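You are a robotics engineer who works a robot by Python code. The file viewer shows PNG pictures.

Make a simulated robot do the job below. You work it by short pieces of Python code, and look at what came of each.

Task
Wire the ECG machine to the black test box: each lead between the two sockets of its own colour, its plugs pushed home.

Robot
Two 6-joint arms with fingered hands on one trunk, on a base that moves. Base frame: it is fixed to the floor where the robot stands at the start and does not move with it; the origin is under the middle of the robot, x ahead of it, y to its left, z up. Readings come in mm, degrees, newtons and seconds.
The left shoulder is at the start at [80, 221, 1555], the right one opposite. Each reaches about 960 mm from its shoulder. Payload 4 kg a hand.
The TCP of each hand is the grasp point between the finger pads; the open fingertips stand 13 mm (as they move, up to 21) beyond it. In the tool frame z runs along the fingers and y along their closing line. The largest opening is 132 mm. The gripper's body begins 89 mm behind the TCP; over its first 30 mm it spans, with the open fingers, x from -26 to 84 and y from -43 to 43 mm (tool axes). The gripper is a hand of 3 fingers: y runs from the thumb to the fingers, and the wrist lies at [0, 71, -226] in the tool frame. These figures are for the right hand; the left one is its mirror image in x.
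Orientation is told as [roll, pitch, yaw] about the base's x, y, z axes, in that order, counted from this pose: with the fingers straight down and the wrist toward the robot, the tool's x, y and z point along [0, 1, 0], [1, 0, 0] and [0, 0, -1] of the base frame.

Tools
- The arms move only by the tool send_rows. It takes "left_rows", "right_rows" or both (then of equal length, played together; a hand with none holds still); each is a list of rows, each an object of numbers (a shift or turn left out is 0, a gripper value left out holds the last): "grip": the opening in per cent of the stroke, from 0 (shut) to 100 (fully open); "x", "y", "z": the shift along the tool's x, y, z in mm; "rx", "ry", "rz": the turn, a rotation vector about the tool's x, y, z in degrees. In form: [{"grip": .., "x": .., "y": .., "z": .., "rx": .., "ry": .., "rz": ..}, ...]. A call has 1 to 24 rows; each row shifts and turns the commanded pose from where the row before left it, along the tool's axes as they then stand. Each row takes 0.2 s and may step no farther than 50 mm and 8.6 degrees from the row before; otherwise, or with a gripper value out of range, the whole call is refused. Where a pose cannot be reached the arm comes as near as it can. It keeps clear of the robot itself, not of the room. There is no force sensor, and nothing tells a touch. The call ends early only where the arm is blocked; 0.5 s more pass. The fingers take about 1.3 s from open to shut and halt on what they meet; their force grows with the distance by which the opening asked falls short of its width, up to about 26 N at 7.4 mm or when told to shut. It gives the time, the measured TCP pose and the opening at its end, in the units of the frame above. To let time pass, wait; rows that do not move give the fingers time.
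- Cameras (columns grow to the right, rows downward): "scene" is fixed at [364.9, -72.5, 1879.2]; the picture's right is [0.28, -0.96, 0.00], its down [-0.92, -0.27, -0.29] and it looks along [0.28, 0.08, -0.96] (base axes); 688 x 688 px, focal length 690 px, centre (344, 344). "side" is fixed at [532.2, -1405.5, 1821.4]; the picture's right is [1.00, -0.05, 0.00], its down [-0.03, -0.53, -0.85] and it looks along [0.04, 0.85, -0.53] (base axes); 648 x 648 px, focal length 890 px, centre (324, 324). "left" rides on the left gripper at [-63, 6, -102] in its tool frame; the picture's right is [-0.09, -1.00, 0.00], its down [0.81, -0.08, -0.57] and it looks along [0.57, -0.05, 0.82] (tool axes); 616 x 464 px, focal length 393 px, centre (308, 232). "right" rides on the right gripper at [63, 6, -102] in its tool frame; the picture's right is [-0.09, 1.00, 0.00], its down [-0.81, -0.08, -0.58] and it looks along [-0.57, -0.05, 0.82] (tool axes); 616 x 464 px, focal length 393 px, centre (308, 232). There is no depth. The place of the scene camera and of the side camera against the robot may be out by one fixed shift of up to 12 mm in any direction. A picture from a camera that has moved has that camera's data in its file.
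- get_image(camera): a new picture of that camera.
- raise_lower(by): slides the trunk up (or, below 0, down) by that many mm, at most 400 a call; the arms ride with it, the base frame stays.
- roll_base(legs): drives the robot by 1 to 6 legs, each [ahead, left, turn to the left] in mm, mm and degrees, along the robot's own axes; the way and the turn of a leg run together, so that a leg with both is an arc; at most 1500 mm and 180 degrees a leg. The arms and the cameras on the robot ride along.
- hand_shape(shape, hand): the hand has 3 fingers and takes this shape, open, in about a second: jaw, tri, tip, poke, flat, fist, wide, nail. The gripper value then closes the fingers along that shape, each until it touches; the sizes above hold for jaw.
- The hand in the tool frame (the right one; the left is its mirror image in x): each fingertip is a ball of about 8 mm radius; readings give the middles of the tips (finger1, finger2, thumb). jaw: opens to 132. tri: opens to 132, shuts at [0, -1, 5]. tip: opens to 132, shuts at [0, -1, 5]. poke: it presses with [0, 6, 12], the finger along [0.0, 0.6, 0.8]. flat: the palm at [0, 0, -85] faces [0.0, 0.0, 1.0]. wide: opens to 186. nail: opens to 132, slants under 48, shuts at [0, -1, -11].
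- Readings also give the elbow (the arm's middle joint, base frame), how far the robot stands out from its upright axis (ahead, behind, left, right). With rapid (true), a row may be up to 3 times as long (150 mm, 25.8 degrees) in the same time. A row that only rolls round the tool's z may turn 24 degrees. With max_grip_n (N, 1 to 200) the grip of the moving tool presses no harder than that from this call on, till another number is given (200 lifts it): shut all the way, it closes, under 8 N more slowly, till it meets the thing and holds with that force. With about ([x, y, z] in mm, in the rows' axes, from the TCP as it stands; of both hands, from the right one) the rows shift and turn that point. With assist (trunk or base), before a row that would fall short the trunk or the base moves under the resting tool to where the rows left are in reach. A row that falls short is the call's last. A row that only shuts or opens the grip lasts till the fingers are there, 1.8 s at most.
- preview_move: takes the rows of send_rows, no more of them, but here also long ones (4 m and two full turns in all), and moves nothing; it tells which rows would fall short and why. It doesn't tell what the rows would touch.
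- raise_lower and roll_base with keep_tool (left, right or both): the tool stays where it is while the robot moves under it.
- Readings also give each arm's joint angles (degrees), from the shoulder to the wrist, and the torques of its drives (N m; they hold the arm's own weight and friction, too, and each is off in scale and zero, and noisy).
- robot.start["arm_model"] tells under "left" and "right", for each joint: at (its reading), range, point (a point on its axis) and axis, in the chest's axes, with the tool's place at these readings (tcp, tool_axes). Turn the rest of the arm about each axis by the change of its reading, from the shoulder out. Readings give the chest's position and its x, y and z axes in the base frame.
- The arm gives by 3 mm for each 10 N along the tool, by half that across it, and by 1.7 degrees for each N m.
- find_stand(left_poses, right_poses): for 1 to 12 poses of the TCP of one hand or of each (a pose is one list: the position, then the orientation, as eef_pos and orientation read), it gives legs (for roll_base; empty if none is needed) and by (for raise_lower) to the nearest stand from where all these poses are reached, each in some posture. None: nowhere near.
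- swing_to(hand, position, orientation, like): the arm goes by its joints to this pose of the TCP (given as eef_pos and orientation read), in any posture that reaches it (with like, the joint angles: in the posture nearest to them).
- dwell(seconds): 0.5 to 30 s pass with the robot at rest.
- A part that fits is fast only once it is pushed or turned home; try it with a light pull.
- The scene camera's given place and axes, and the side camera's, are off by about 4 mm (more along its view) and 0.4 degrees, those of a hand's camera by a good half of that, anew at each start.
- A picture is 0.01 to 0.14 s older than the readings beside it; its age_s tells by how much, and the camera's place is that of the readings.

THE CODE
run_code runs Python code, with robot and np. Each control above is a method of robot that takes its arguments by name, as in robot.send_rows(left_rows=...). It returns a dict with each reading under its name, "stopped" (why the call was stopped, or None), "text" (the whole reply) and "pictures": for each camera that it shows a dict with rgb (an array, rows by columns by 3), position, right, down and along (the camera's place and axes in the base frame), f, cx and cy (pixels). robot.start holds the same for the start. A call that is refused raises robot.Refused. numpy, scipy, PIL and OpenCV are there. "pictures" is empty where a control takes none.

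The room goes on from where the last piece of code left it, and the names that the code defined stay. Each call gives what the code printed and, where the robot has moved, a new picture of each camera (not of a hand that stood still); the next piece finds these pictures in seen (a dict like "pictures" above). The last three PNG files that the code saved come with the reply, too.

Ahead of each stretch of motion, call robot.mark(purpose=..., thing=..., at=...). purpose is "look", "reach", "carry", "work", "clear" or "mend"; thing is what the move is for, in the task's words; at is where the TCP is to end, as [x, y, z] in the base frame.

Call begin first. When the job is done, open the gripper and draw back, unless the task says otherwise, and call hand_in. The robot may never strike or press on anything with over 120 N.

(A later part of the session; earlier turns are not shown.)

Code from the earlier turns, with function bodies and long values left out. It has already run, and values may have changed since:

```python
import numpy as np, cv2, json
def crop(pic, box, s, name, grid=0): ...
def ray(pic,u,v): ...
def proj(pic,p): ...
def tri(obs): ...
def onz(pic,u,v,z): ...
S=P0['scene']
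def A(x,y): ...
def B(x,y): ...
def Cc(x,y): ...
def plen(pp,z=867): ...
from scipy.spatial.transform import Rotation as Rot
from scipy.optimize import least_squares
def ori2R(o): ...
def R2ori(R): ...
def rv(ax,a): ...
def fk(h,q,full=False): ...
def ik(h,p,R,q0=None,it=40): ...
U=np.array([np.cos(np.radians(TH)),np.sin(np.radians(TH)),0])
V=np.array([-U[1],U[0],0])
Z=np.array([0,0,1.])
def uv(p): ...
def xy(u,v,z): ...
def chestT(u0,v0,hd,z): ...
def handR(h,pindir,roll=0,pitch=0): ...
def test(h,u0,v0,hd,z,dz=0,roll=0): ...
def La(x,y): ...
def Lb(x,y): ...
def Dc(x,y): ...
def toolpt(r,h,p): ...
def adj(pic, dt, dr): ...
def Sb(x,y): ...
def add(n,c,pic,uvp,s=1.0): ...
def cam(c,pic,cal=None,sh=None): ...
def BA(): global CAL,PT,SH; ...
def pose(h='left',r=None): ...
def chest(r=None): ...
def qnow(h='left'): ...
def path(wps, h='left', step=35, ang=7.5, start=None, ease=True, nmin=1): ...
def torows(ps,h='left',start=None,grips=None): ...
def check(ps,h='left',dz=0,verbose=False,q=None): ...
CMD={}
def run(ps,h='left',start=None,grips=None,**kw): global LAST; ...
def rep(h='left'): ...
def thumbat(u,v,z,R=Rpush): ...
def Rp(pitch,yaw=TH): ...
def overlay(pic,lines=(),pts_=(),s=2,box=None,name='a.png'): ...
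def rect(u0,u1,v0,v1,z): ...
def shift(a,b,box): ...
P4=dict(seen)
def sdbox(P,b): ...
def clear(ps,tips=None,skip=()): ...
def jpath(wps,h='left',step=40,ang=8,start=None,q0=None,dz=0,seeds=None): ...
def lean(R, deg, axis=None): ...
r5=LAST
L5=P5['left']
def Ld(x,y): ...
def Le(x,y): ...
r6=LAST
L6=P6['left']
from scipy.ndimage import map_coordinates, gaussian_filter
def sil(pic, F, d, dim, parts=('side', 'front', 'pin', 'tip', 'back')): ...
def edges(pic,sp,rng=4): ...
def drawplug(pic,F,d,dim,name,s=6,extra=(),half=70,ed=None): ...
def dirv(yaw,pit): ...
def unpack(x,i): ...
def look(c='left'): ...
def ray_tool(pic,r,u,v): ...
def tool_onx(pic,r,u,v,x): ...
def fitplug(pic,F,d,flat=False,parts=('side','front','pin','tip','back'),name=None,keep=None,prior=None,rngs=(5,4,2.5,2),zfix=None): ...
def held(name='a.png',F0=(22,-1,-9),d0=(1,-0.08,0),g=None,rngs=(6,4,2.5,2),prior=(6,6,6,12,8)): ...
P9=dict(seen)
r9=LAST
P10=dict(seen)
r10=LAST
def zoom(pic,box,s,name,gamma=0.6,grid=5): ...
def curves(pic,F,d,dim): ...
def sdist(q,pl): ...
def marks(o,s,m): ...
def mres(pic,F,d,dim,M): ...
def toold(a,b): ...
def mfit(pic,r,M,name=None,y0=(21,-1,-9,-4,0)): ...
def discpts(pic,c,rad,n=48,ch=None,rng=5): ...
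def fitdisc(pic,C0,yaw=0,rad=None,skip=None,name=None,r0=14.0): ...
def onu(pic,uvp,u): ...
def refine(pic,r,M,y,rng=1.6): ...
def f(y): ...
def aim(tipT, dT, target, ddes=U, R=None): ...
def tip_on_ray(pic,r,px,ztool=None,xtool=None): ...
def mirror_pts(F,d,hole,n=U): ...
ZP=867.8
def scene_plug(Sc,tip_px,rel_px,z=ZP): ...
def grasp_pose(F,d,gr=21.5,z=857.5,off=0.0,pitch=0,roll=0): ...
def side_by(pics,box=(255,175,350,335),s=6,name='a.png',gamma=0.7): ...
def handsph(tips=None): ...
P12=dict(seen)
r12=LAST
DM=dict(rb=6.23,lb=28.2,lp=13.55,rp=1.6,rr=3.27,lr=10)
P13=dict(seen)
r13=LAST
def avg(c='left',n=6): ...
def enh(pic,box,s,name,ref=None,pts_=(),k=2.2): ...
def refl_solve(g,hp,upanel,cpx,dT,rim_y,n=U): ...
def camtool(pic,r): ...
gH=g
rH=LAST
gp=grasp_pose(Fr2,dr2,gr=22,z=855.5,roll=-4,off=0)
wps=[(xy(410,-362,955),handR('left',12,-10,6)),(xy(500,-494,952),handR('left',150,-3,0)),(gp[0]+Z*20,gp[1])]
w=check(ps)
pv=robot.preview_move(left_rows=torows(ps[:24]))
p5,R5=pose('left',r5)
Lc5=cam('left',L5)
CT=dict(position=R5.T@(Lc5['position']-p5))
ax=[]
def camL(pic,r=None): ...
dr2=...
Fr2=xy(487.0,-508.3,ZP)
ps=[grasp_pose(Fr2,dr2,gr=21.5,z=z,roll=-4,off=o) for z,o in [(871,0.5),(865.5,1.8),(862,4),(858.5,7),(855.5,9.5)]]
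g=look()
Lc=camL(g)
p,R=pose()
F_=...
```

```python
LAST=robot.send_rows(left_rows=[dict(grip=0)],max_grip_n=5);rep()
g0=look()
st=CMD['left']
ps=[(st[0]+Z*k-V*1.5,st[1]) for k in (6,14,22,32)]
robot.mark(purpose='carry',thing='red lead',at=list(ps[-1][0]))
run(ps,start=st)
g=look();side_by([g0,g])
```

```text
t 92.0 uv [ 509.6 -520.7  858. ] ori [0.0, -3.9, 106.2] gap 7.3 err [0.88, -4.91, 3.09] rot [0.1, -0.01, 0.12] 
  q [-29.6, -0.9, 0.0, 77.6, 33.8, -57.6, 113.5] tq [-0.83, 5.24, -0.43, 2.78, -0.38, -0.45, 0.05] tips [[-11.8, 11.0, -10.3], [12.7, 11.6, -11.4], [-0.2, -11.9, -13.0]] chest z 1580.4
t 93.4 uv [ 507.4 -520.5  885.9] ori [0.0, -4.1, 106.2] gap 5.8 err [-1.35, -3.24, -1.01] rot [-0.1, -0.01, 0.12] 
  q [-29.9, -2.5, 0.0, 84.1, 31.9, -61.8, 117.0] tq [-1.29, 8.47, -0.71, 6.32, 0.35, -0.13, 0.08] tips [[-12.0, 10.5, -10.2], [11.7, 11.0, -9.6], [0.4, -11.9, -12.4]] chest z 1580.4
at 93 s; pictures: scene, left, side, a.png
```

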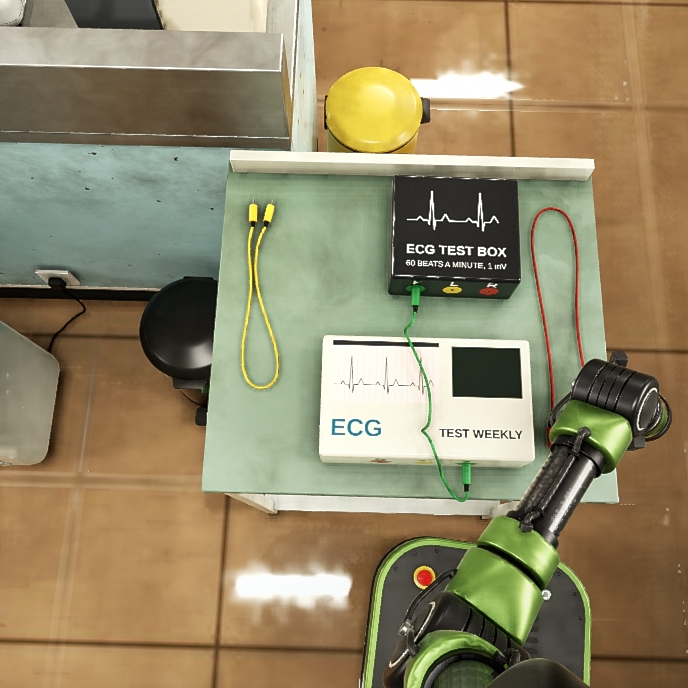

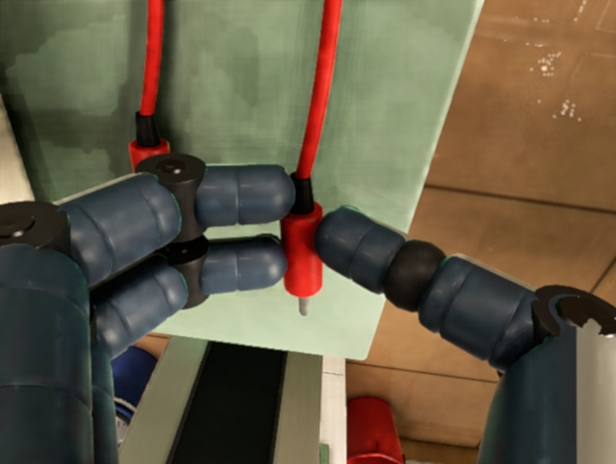

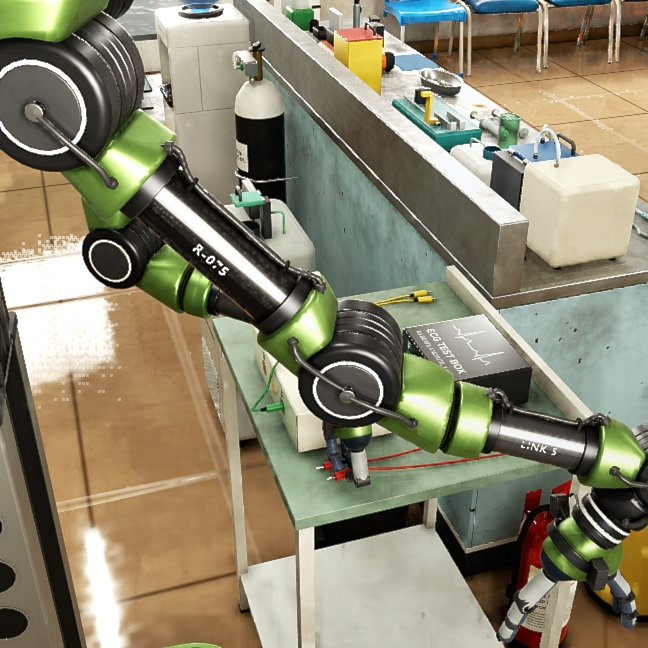

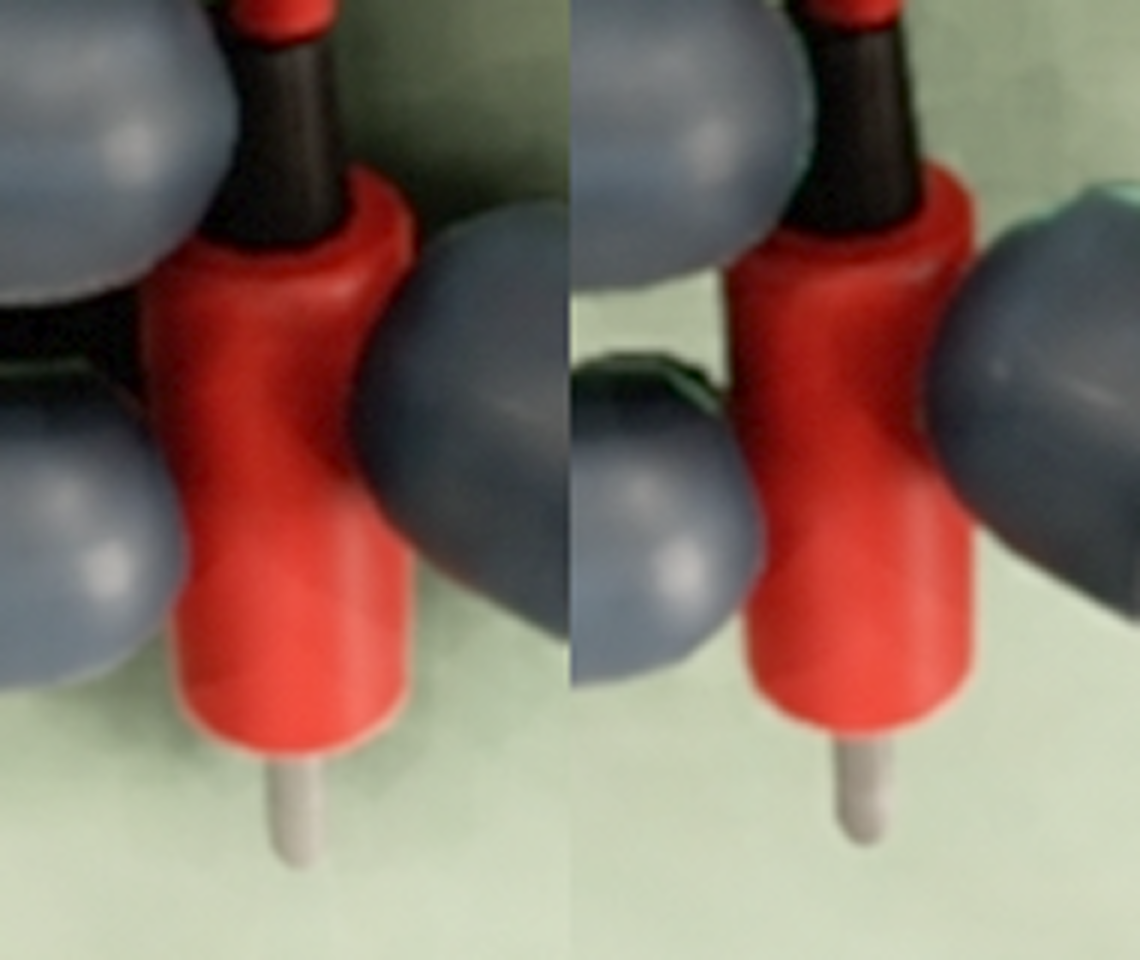

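```python
wps=[(xy(545,-512,955),handR('left',145,-4,0)),(xy(668,-478,955),handR('left',22,-8,2)),(xy(664,-428,908),handR('left',0,-4,1)),(xy(663,-379,892),handR('left',-6,-4,1))]
ps=jpath(wps,step=28,ang=8.3,seeds={2:[-25,15,75,-20,-110,-45]})
w=check(ps,verbose=True);clear(ps)
pv=robot.preview_move(left_rows=torows(ps[:24]));print(pv['text'])
if 'would fall short' not in pv['text'] and w[0]>2:
    robot.mark(purpose='carry',thing='red lead',at=list(ps[-1][0]))
    run(ps,grips=[0]*len(ps),max_grip_n=14)
    g=look();zoom(g,(255,185,355,375),7,'a.png',gamma=0.7)
```

```text
[ 510.3 -519.6  894.4] [-28.7  -1.   83.8  32.9 -66.3 113.4] 0.0 48.7
[ 515.4 -515.5  910.7] [-27.2   0.7  84.7  34.2 -75.  107.2] 0.0 40.0
[ 521.3 -510.3  926.6] [-25.8   2.4  85.4  35.2 -83.3 101.1] 0.0 31.7
[ 530.1 -507.3  941.8] [-24.6   4.1  86.   35.8 -90.3  94.5] 0.0 24.7
[ 544.5 -511.7  954.7] [-24.    5.7  86.2  36.  -94.5  87.2] 0.0 20.5
[ 562.9 -521.5  964.9] [-23.9   7.2  86.   35.6 -96.3  79.7] 0.0 18.7
[ 581.3 -529.5  973.6] [-23.8   8.8  85.4  34.4 -98.   71.9] 0.0 17.0
[ 599.4 -536.   980.7] [-23.8  10.5  84.5  32.5 -99.6  64. ] 0.0 15.4
[ 616.7 -540.8  986.3] [ -23.7   12.1   83.2   29.8 -101.    56. ] 0.0 14.0
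[ 632.9 -544.   990.3] [ -23.7   13.8   81.7   26.6 -102.4   47.8] 0.0 12.6
[ 647.5 -545.6  992.8] [ -23.7   15.4   79.9   22.9 -103.5   39.6] 0.0 11.5
[ 660.2 -545.7  993.7] [ -23.7   16.9   78.    18.7 -104.6   31.3] 0.0 10.4
[ 670.8 -544.2  993.2] [ -23.7   18.4   75.9   14.3 -105.5   23.1] 0.0 9.5
[ 679.  -541.   991.3] [ -23.6   19.8   73.8    9.7 -106.3   14.8] 0.0 8.7
[ 684.8 -536.3  988.1] [ -23.6   21.    71.6    4.9 -107.     6.6] 0.0 8.0
[ 688.1 -529.9  983.9] [ -23.6   22.1   69.4    0.  -107.5   -1.6] 0.0 7.5
[ 688.8 -521.9  978.9] [ -23.6   23.    67.3   -4.8 -108.    -9.7] 0.0 7.0
[ 686.9 -512.4  973.1] [ -23.5   23.7   65.3   -9.5 -108.3  -17.8] 0.0 6.7
[ 682.6 -501.5  967. ] [ -23.5   24.3   63.4  -14.  -108.5  -25.8] 0.0 6.5
[ 675.7 -489.2  960.5] [ -23.4   24.6   61.6  -18.4 -108.7  -33.8] 0.0 6.3
[ 666.6 -475.8  953.7] [ -23.3   24.7   60.   -22.4 -108.6  -41.8] 0.0 6.4
[ 664.3 -459.5  938.6] [ -22.7   23.9   58.4  -26.5 -104.5  -49.5] 0.0 10.5
[ 665.1 -441.2  919.6] [-21.7  22.5  57.  -30.3 -98.3 -56.5] 0.0 16.7
[ 662.9 -419.2  902.9] [-20.   20.7  56.8 -32.9 -92.9 -63. ] 0.0 22.1
[ 662.9 -392.7  894.5] [-17.3  18.5  58.7 -34.4 -89.4 -67.6] 0.0 25.6
[ 663. -379.  892.] [-15.7  17.2  60.1 -34.7 -88.  -69.3] 0.0 27.0
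check: rows 26 margin 6.3 max joint step 8.7 err 0.0 end q [-15.7  17.2  60.1 -34.7 -88.  -69.3]
clear {'ecg': (11.1, 25, [-12.0, 48.0, -47.0]), 'box': (27.6, 24, [12.0, 25.0, -17.0]), 'rail': (222.4, 17, [12.0, 32.0, -20.0]), 'table': (33.5, 25, [12.0, 11.0, -10.0])}
every row is in reach
left fingertips at the last pose, as now bent (base frame): [[739.0, -250.0, 914.0], [762.0, -245.0, 914.0], [745.0, -225.0, 914.0]]
t 99.8 uv [ 667.  -378.3  890.9] ori [1.1, -4.1, -81.2] gap 4.3 err [3.97, 0.66, -1.1] rot [-0.1, 0.11, -0.2] 
  q [-15.7, 16.5, 0.0, 61.5, -34.7, -88.5, -69.4] tq [-0.58, 15.23, -0.6, 4.88, -0.29, -0.37, -0.01] tips [[-11.4, 9.1, -11.6], [12.1, 10.3, -9.6], [0.0, -10.3, -13.1]] chest z 1580.5
at 100 s; pictures: scene, left, side, a.png
```

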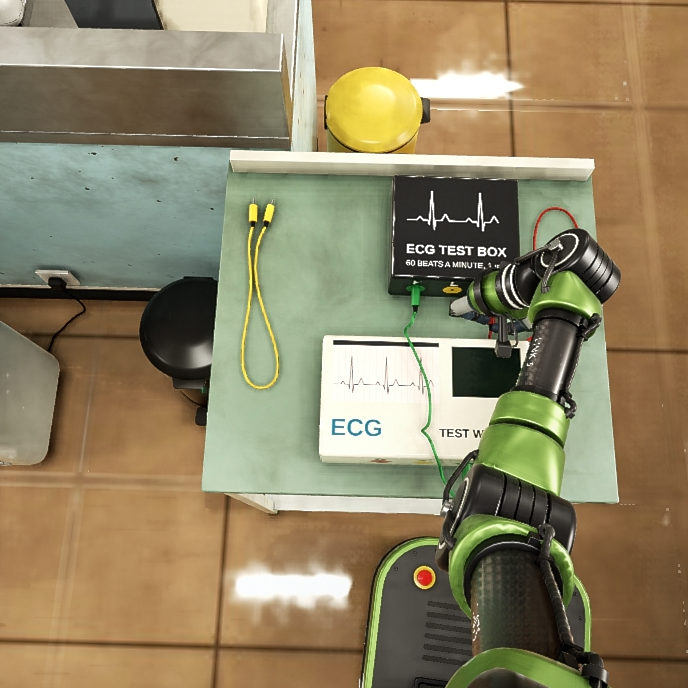

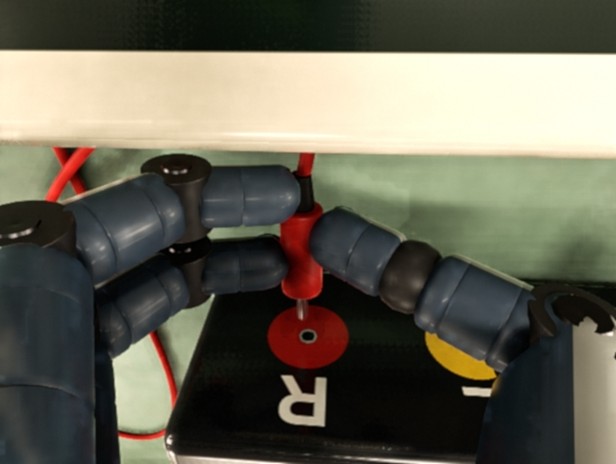

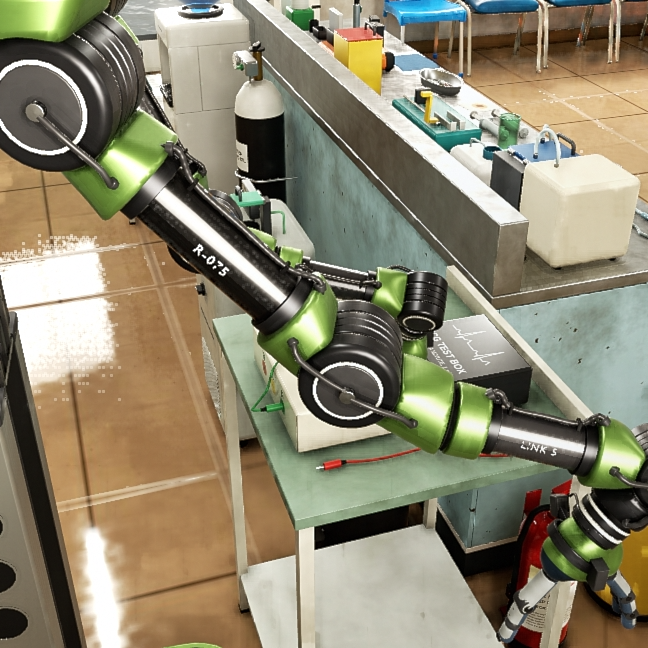

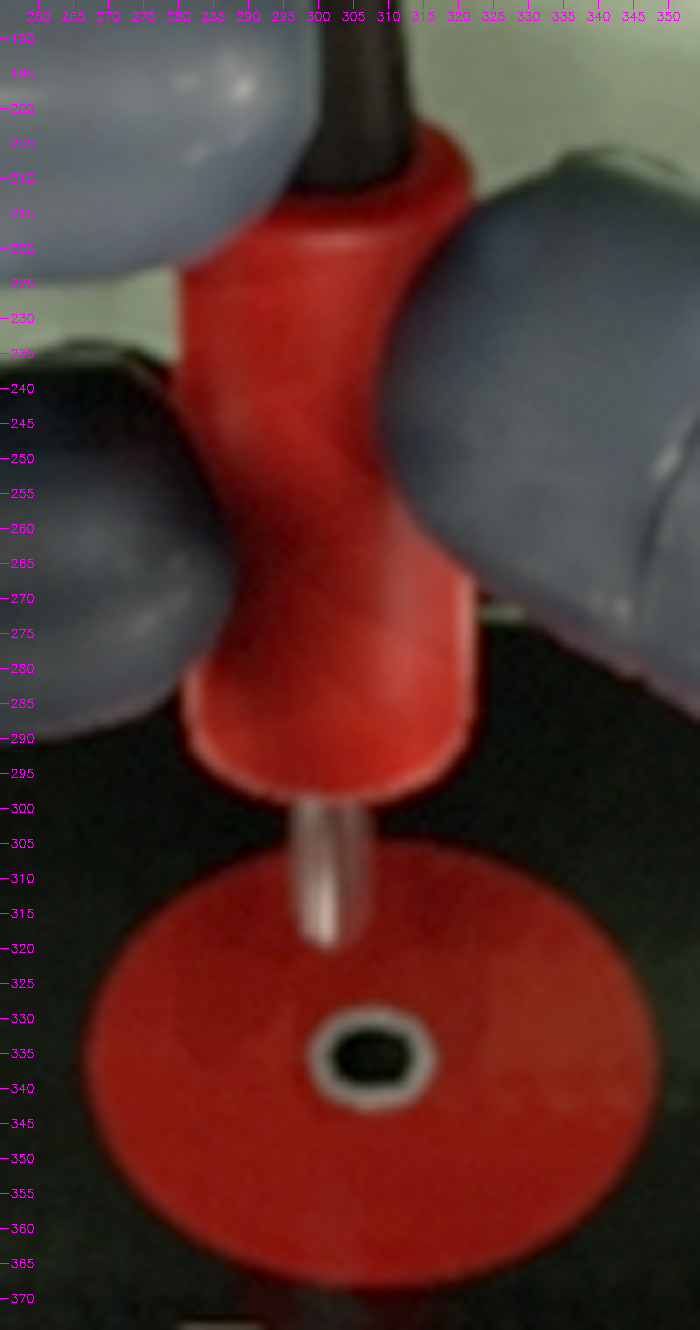

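```python
def mfit2(pic,M,y0=(21,-1,-9,-4,0)):
    Lc=camL(pic);p,R=pose()
    def f(y): return mres(Lc,p+R@y[:3],R@toold(y[3],y[4]),DM,M)
    o=least_squares(f,np.array(y0,float),loss='soft_l1',f_scale=0.5);y=o.x
    F,d=p+R@y[:3],R@toold(y[3],y[4]);cpx=proj(Lc,F+11.95*d)
    print('front(tool) yaw pitchdown',y,'rms %.2f'%np.sqrt(np.mean(o.fun**2)),'| pin centre uv',uv(F+11.95*d),'px',cpx,'dir yaw %.1f up %.1f'%(np.degrees(np.arctan2(d@V,d@U)),np.degrees(np.arcsin(d[2]))))
    return y,cpx
def holefit(g,hp,upanel,skip=None):
    Lc=camL(g);H=onu(Lc,hp,upanel);yd=fitdisc(Lc,H,rad=13.91,skip=skip);H2=onu(Lc,hp,yd[0]+0.5);print('hole on given plane',uv(H),'by disc size',uv(H2));return H,H2
M=marks((255,185),7,dict(L=[(178,290),(178,360),(183,700)],R=[(477,190),(478,600),(477,700)],front=[(205,765),(260,798),(330,806),(400,800),(452,768)],back=[(425,120),(460,145)],rel=[(340,197)],pL=[(290,830),(291,900)],pR=[(375,850),(373,900)],tip=[(331,950)]))
y,cpx=mfit2(g,M)
hp=(255+372/7-0.5,185+1058/7-0.5)
H,H2=holefit(g,hp,708.7,skip=lambda q:abs(q[0]-302)<9 and q[1]<320)
ga=avg();enh(ga,(262,295,352,380),11,'a.png',ref=(285,345,330,362),k=3)
```

```text
front(tool) yaw pitchdown [22.9 -2.6 -9.1 -5.8 -4.8] rms 0.81 | pin centre uv [ 701.8 -377.2  901.4] px [302.7 316.8] dir yaw 0.4 up 5.4
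disc [712.09, -375.79, 899.69, -1.06, 13.91] rms 0.75 centre px [307.7 333.7]
hole on given plane [ 708.7 -375.5  903.3] by disc size [ 712.6 -375.8  900.1]
at 100 s; pictures: a.png
```

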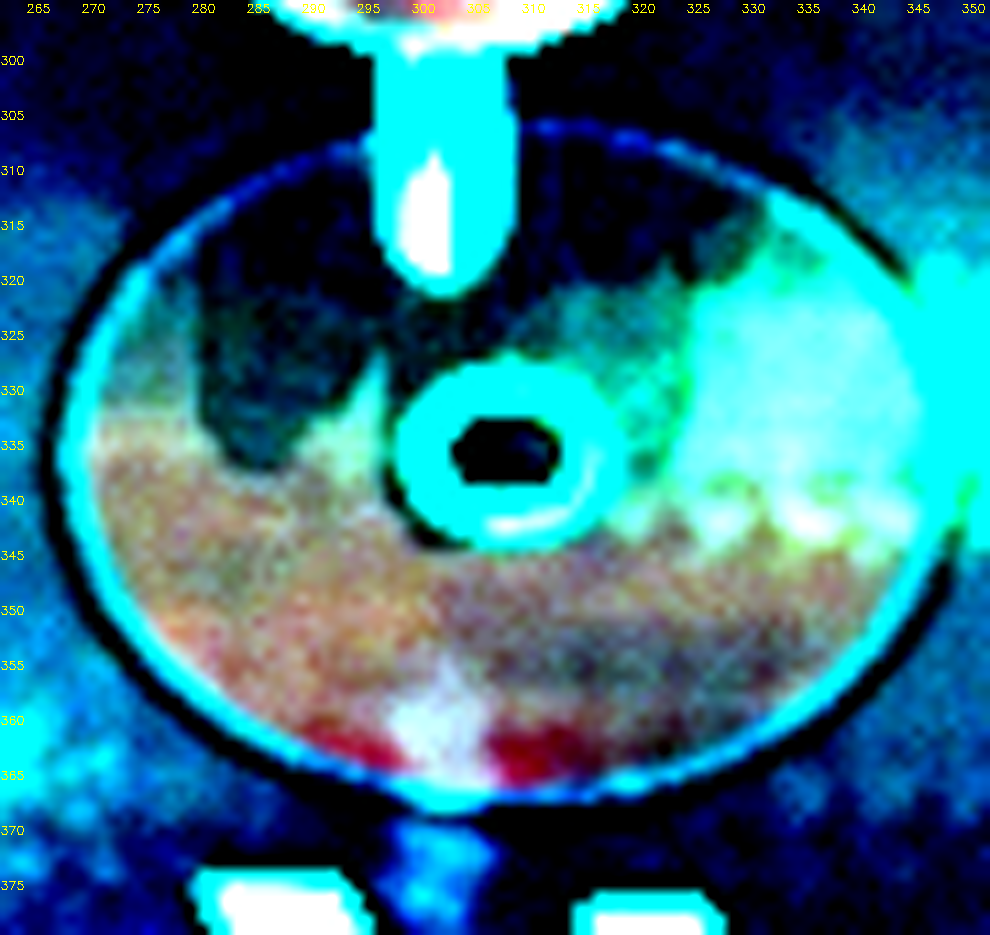

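```python
p,R=pose()
dT=toold(y[3],-3.0);cT=y[:3]+11.95*toold(*y[3:])
tg=aim(cT,dT,H2-4.3*U,ddes=dirv(-0.4,0))
ps=path([tg],step=3.5,ang=2,ease=False)
robot.mark(purpose='carry',thing='red lead',at=list(tg[0]))
run(ps)
g=look();zoom(g,(260,275,350,360),10,'a.png',gamma=0.7)
ga=avg();enh(ga,(260,275,350,360),10,'b.png',ref=(285,333,325,348),k=3)
```

```text
t 100.7 uv [ 671.9 -375.4  892.7] ori [-2.4, -4.4, -81.4] gap 4.3 err [-0.98, 1.04, 0.76] rot [0.05, 0.18, -0.25] 
  q [-14.7, 19.7, 0.0, 57.2, -33.7, -89.1, -72.1] tq [-0.87, 16.1, -0.61, 5.13, -0.31, -0.36, 0.06] tips [[-11.4, 9.1, -11.6], [12.1, 10.3, -9.6], [0.0, -10.3, -13.1]] chest z 1580.5
at 101 s; pictures: scene, left, side, a.png, b.png
```

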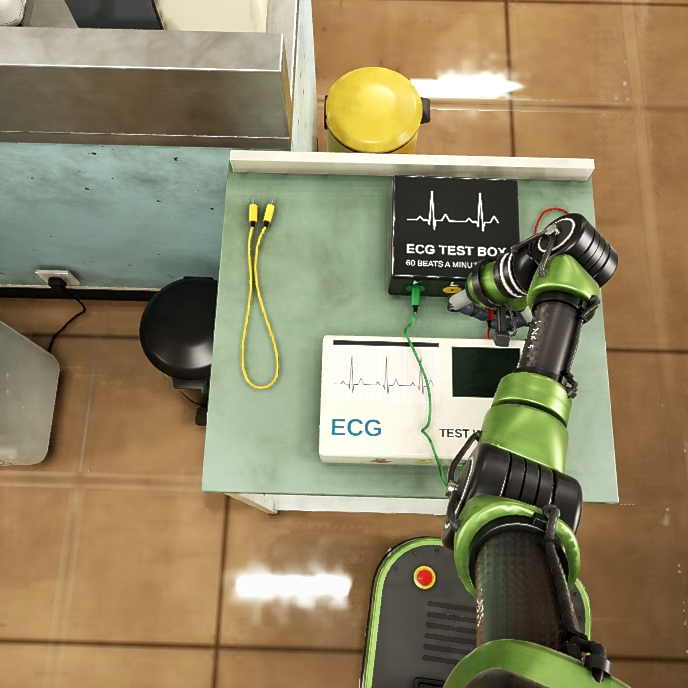

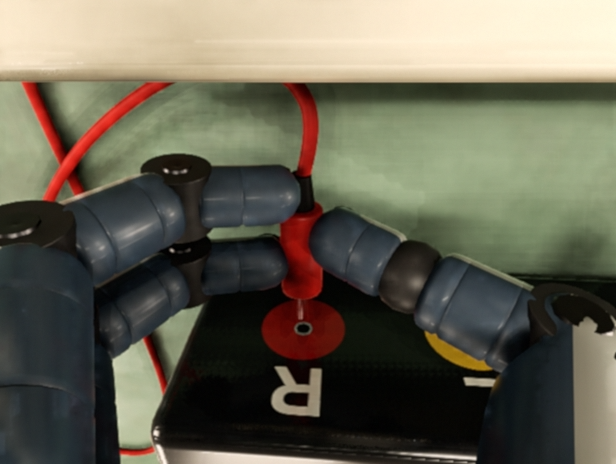

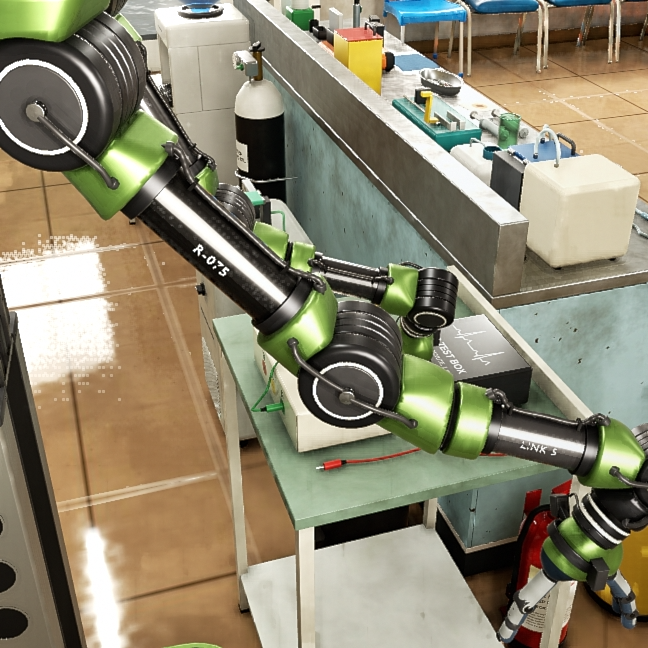

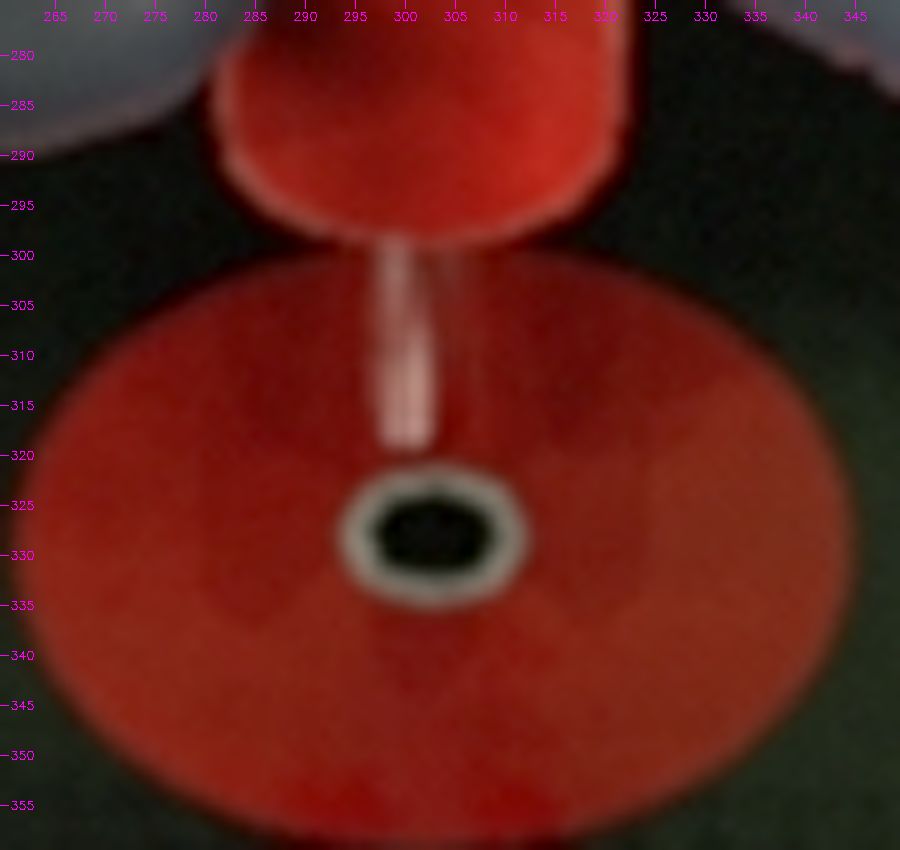

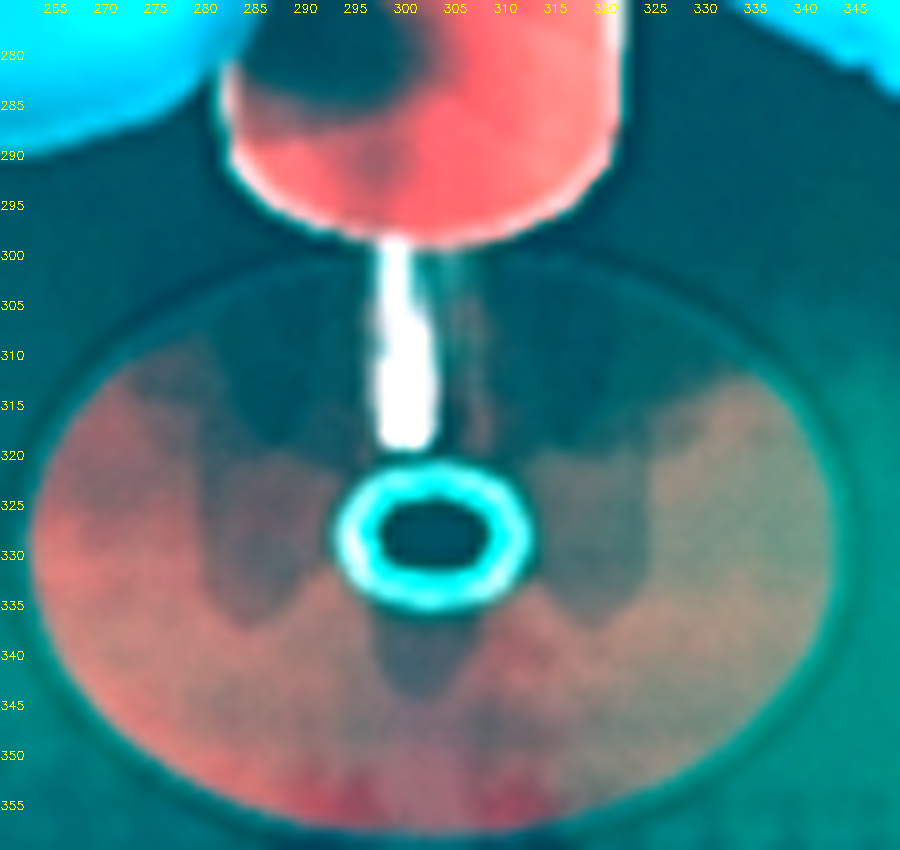

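```python
def refl_solve(g,hp,upanel,cpx,dT,rim_y,n=U):
    Lc=camL(g);p,R=pose();H=onu(Lc,hp,upanel);o,dr=ray(Lc,*cpx);best=None
    for cg in np.arange(0.5,16,0.1):
        Cn=o+dr*(upanel-cg-o@U)/(dr@U);d=R@dT;F=Cn-11.95*d;Fm,dm=mirror_pts(F,d,H,n)
        yy=proj(Lc,Fm+2.0*V-5.8*Z)[1]
        if best is None or abs(yy-rim_y)<best[0]: best=(abs(yy-rim_y),cg,uv(H-Cn))
    print('centre gap %.1f'%best[1],'hole minus pin centre',np.round(best[2],2).tolist());return best[2]
hp=(302.8,328.0)
H,H2=holefit(g,hp,711,skip=lambda q:abs(q[0]-302)<14 and q[1]<320)
e=refl_solve(g,hp,uv(H2)[0],(302.2,316.7),dT,351.5)
p,R=pose();print('model',uv(H2-(p+R@cT)))
```

```text
disc [712.22, -374.63, 900.43, -0.68, 13.91] rms 0.67 centre px [302.9 326.2]
hole on given plane [ 711.  -374.5  902.4] by disc size [ 712.7 -374.7  900.7]
centre gap 5.7 hole minus pin centre [5.7, 0.06, -0.5]
model [ 5.4 -0.1 -0.3]
at 101 s; pictures: none, as the robot has not moved
```

```python
p,R=pose()
ps=[(p+xy(k,0.2,-0.3),R) for k in (2.5,5.5,8.4)]
robot.mark(purpose='work',thing='red lead',at=list(p+xy(18,0,0)))
run(ps)
g=look();zoom(g,(260,275,350,360),10,'a.png',gamma=0.7)
```

```text
t 101.7 uv [ 677.7 -376.9  892.1] ori [-2.5, -4.4, -81.5] gap 4.3 err [-2.59, -1.71, -0.3] rot [0.0, -0.11, 0.1] 
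  q [-14.4, 21.2, 0.0, 54.9, -33.8, -88.3, -72.0] tq [-0.15, 17.24, -0.41, 5.41, -0.59, -0.16, 0.12] tips [[-11.4, 9.1, -11.6], [12.1, 10.3, -9.6], [0.0, -10.3, -13.1]] chest z 1580.5
at 102 s; pictures: scene, left, side, a.png
```

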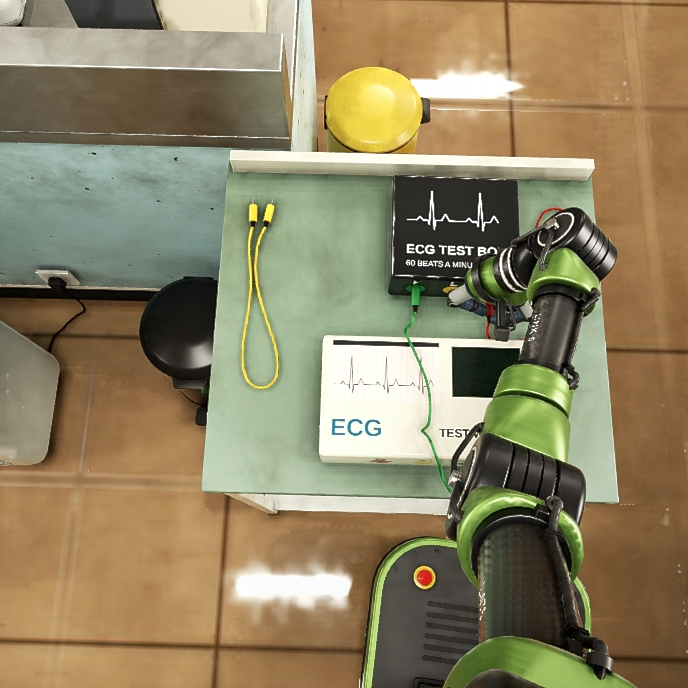

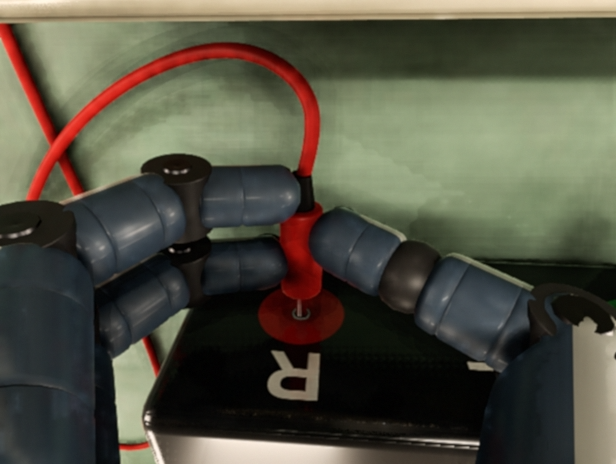

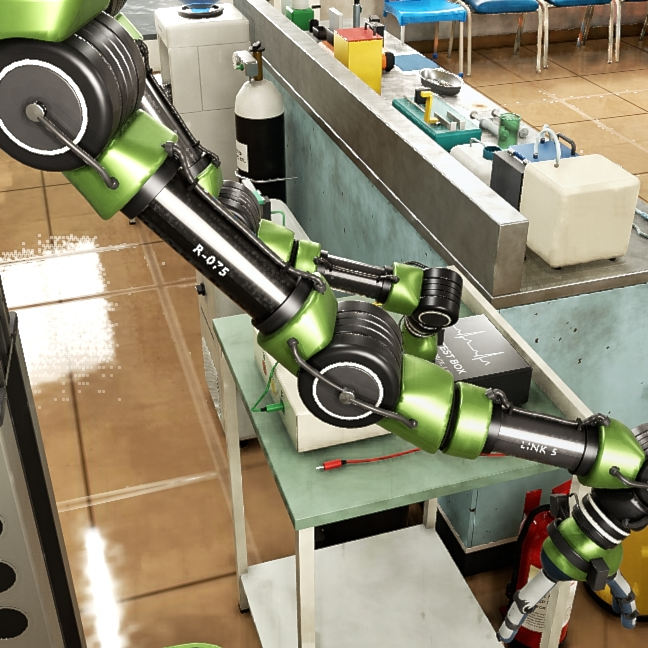

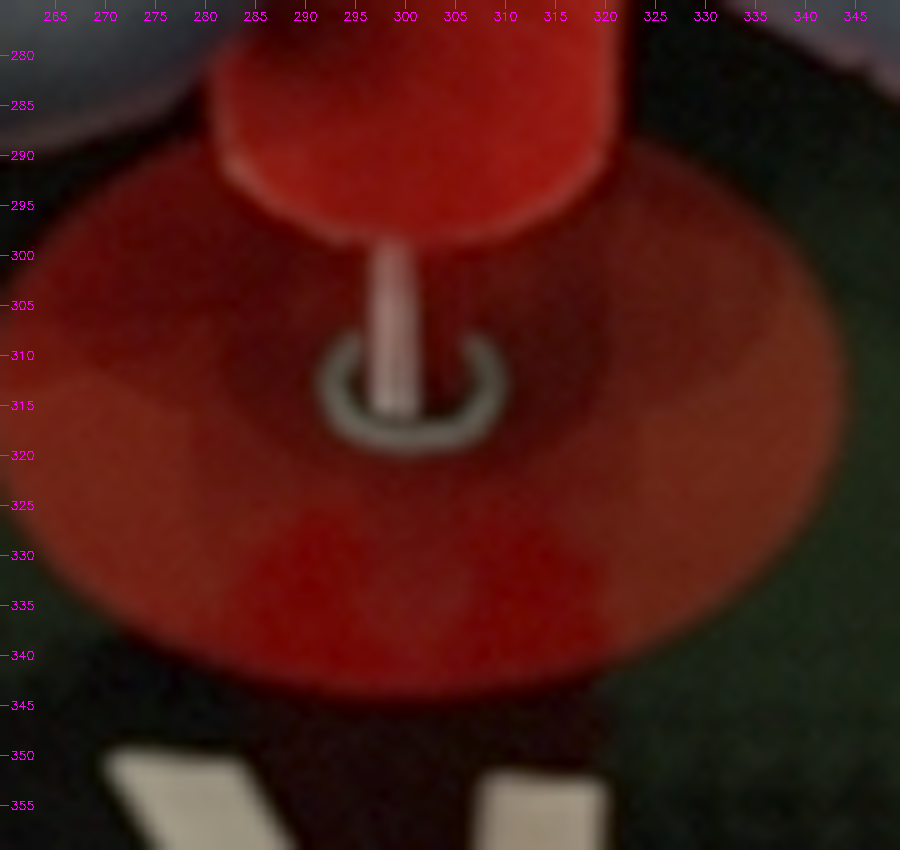

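```python
S_before=look('scene')
st=CMD['left']
ps=[(st[0]+xy(k,0,0),st[1]) for k in (3,6,9,11.5,13.8,15.5)]
run(ps,start=st)
g=look();zoom(g,(255,185,355,365),7,'a.png',gamma=0.6)
print('box',shift(S_before,look('scene'),(400,183,470,240)))
```

```text
t 103.5 uv [ 687.9 -376.7  892.4] ori [-2.8, -4.5, -81.6] gap 4.3 err [-7.9, -1.47, -0.0] rot [-0.09, -0.42, 0.2] 
  q [-13.7, 24.2, 0.0, 49.8, -33.8, -86.5, -71.6] tq [1.9, 24.78, -0.74, 8.44, -1.83, 2.46, 1.26] tips [[-12.8, 10.4, -10.9], [11.6, 11.2, -9.0], [0.2, -10.1, -14.5]] chest z 1579.6
box ([-0.33000001311302185, -0.75], 0.965)
at 103 s; pictures: scene, left, side, a.png
```

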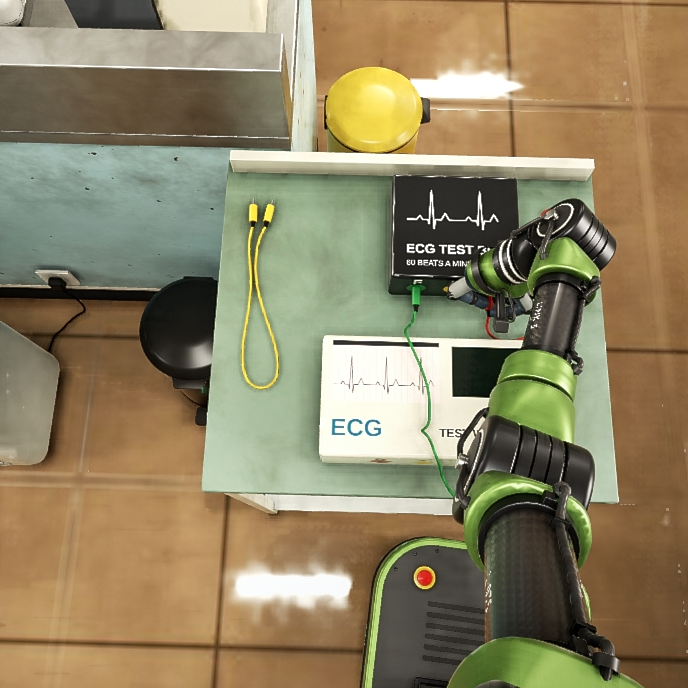

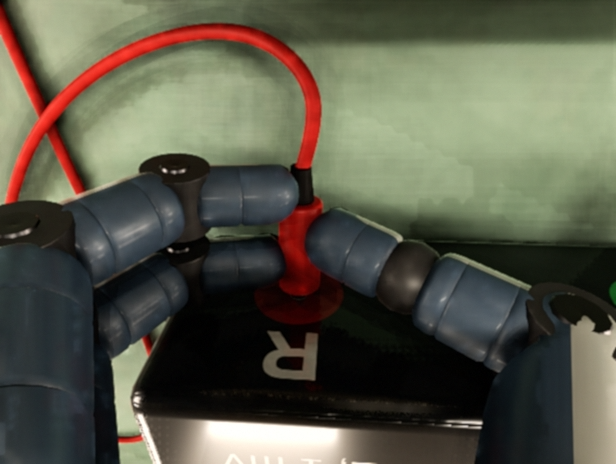

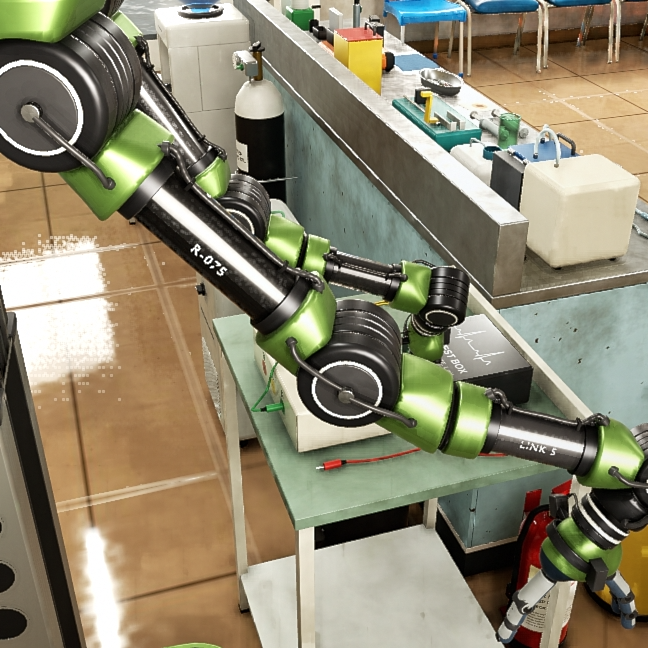

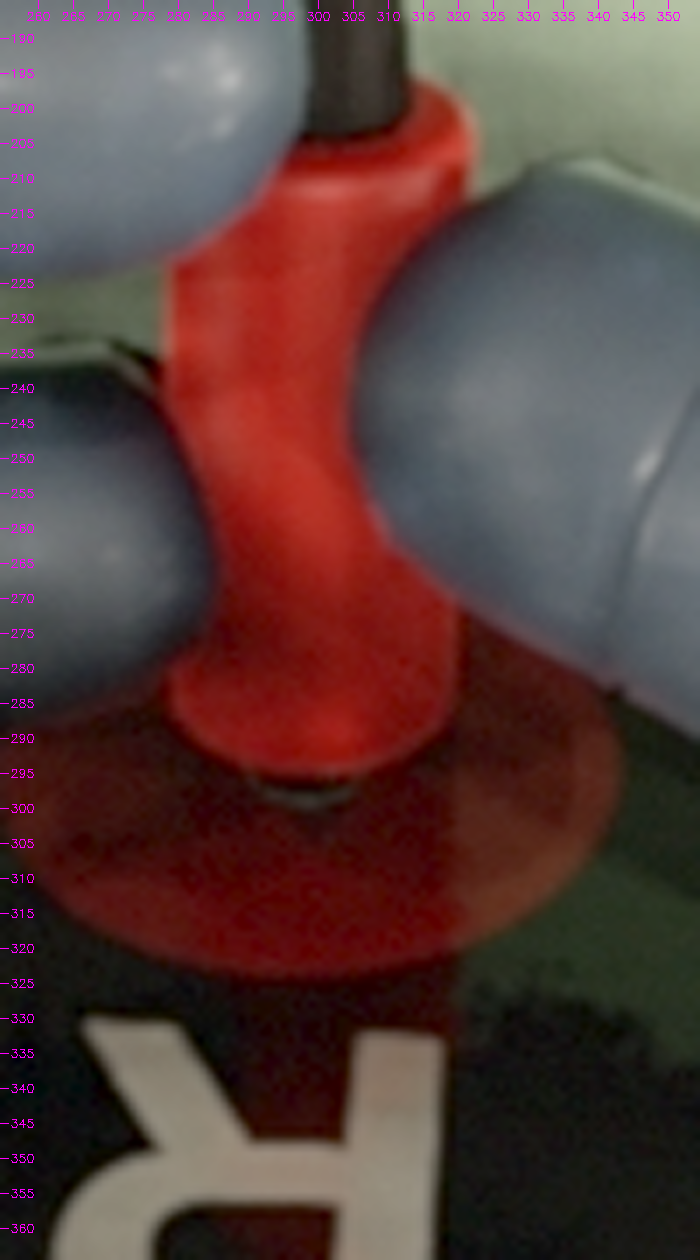

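```python
S_b2=look('scene')
st=CMD['left']
ps=[(st[0]+xy(a,0,b),st[1]) for a,b in [(0,-2.5),(0,-2.5),(3,-2.7)]]
robot.mark(purpose='work',thing='red lead',at=list(pose()[0]+xy(4,0,0)))
run(ps,start=st)
g=look();zoom(g,(255,185,355,365),7,'a.png',gamma=0.6)
print('box',shift(S_b2,look('scene'),(400,183,470,240)))
```

```text
t 104.5 uv [ 690.7 -375.8  891.4] ori [-2.7, -4.7, -81.6] gap 4.9 err [-8.11, -0.65, 1.7] rot [-0.29, -0.32, 0.21] 
  q [-13.5, 25.4, 0.0, 47.6, -33.7, -85.6, -71.4] tq [2.83, 24.82, -0.64, 8.69, -2.09, 3.39, 1.78] tips [[-11.5, 10.0, -10.1], [11.6, 11.2, -9.0], [0.1, -9.2, -13.8]] chest z 1579.4
box ([-0.41999998688697815, -0.9599999785423279], 0.964)
at 105 s; pictures: scene, left, side, a.png
```

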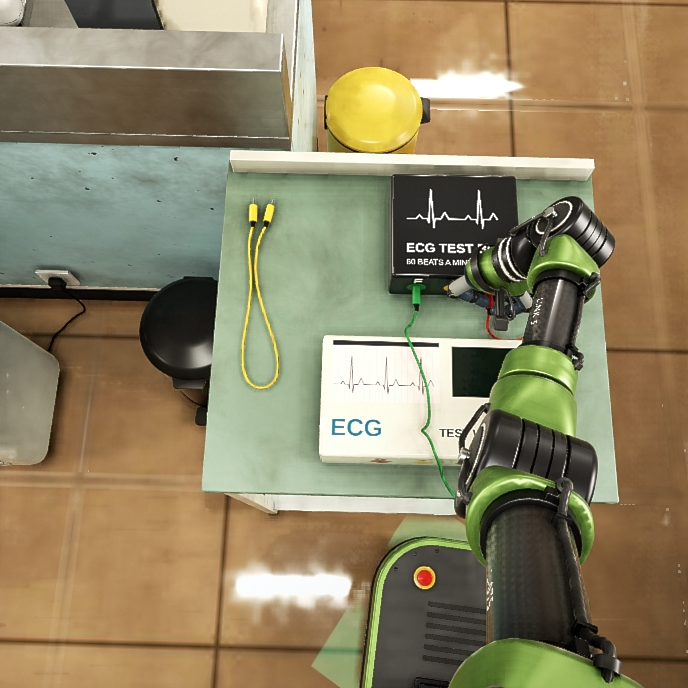

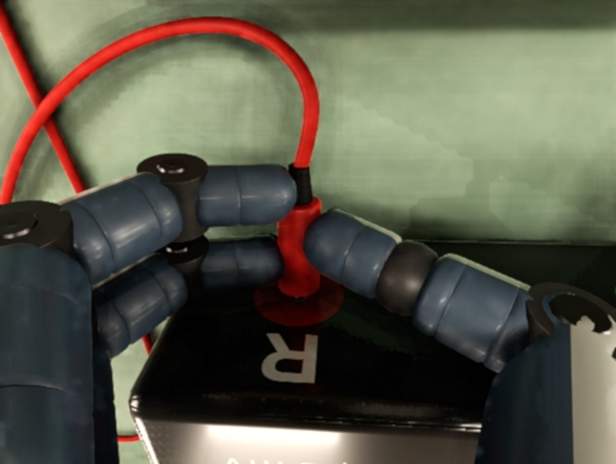

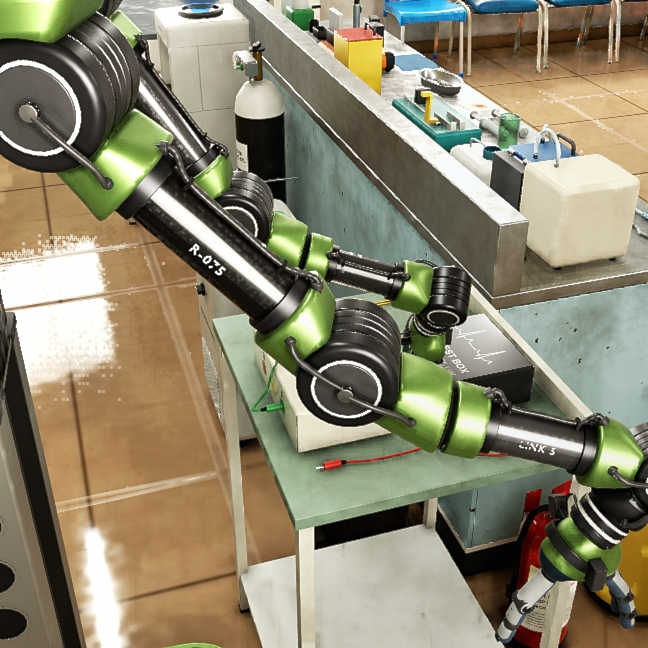

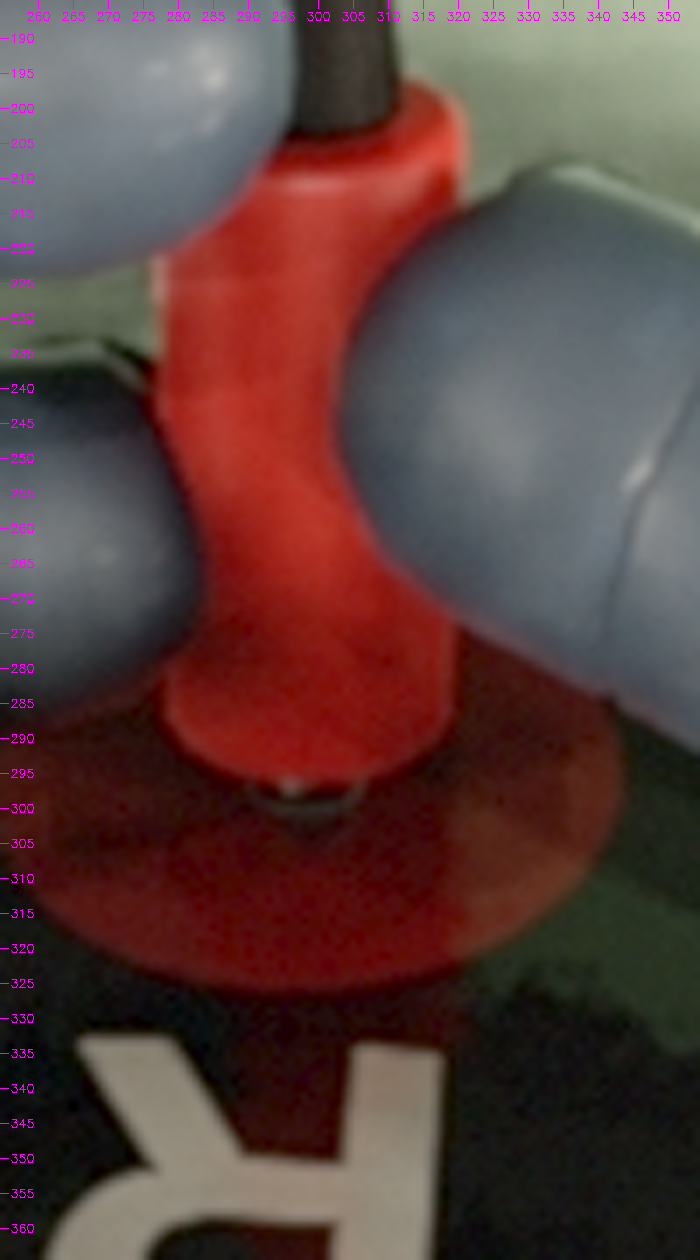

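```python
def sockfit(g,M,hp_guess,upanel,r=None,skip=None):
    Lc=camL(g,r);H=onu(Lc,hp_guess,upanel)
    yd=fitdisc(Lc,H,rad=13.91,skip=skip,name='b.png');C=xy(*yd[:3])+xy(0.5,0,0.3)
    def mk(y):
        d=dirv(y[1],y[2]);return C+V*y[3]+Z*y[4]-y[0]*d,d
    def f(y): return np.r_[np.array(mres(Lc,*mk(y),DM,M))/0.4,y[3]/0.4,y[4]/0.4]
    o=least_squares(f,[3,0,0,0,0],loss='soft_l1');print('short of home, yaw, up, dv, dz',o.x,'rms %.2f'%np.sqrt(np.mean(o.fun**2)))
M=marks((255,185),7,dict(L=[(152,270),(155,370),(163,700)],R=[(468,140),(456,680)],front=[(185,745),(230,772),(310,783),(390,770),(435,745)],back=[(415,78),(450,100)],rel=[(335,140)]))
Mg=marks((255,195),7,dict(L=[(190,230),(188,300),(184,620)],R=[(497,110),(476,560),(471,650)],front=[(205,680),(260,713),(330,725),(400,713),(450,685)],back=[(450,55),(482,80)],rel=[(365,128)]))
sockfit(gH,Mg,(301.5,284),453.5,r=rH,skip=lambda q:q[1]<292)
sockfit(g,M,(298.5,293.5),714,skip=lambda q:q[1]<291)
gS=look('scene');Sc=cam('scene',gS)
def boxpose(gS):
    # rigid motion of the box's top against the start picture
    Sa=cam('scene',S);Sb=cam('scene',gS);out=[]
    us,vs=np.meshgrid(np.arange(690,826,1.0),np.arange(-335,-238,1.0),indexing='ij')
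    Pw=us[...,None]*U+vs[...,None]*V+940*Z
    def samp(pic,Pw):
        q=Pw-pic['position'];z=q@pic['along'];return map_coordinates(gaussian_filter(pic['rgb'].mean(2),0.8),[pic['cy']+pic['f']*(q@pic['down'])/z,pic['cx']+pic['f']*(q@pic['right'])/z],order=1)
    a=samp(Sa,Pw);a=(a-a.mean())/a.std();c0=xy(752,-324,940)
    def f(y):
        b=samp(Sb,(Pw-c0)@Rot.from_euler('z',y[2],degrees=True).as_matrix().T+c0+xy(y[0],y[1],0));return ((b-b.mean())/b.std()-a).ravel()
    o=min((least_squares(f,[u0,0,0],loss='soft_l1',diff_step=None,x_scale=[1,1,0.5]) for u0 in (40,44)),key=lambda o:o.cost);print('box moved u,v,turn',o.x,'res %.2f'%np.sqrt(np.mean(o.fun**2)));return o.x
boxpose(P4['scene']);boxpose(S_before);bp=boxpose(gS)
```

```text
disc [451.98, -336.77, 901.3, -0.53, 13.91] rms 0.55 centre px [300.9 282.4]
short of home, yaw, up, dv, dz [-2.4  0.5  3.5  0.2 -1.9] rms 1.60
disc [714.36, -376.07, 901.35, 0.45, 13.91] rms 0.56 centre px [298.4 293. ]
short of home, yaw, up, dv, dz [ 3.3 -0.8  5.   0.1 -0.2] rms 0.69
box moved u,v,turn [41.1  1.4  0.2] res 0.63
box moved u,v,turn [44.1  1.6 -0.2] res 0.20
box moved u,v,turn [47.4  2.3  0.9] res 0.18
at 105 s; pictures: b.png
```

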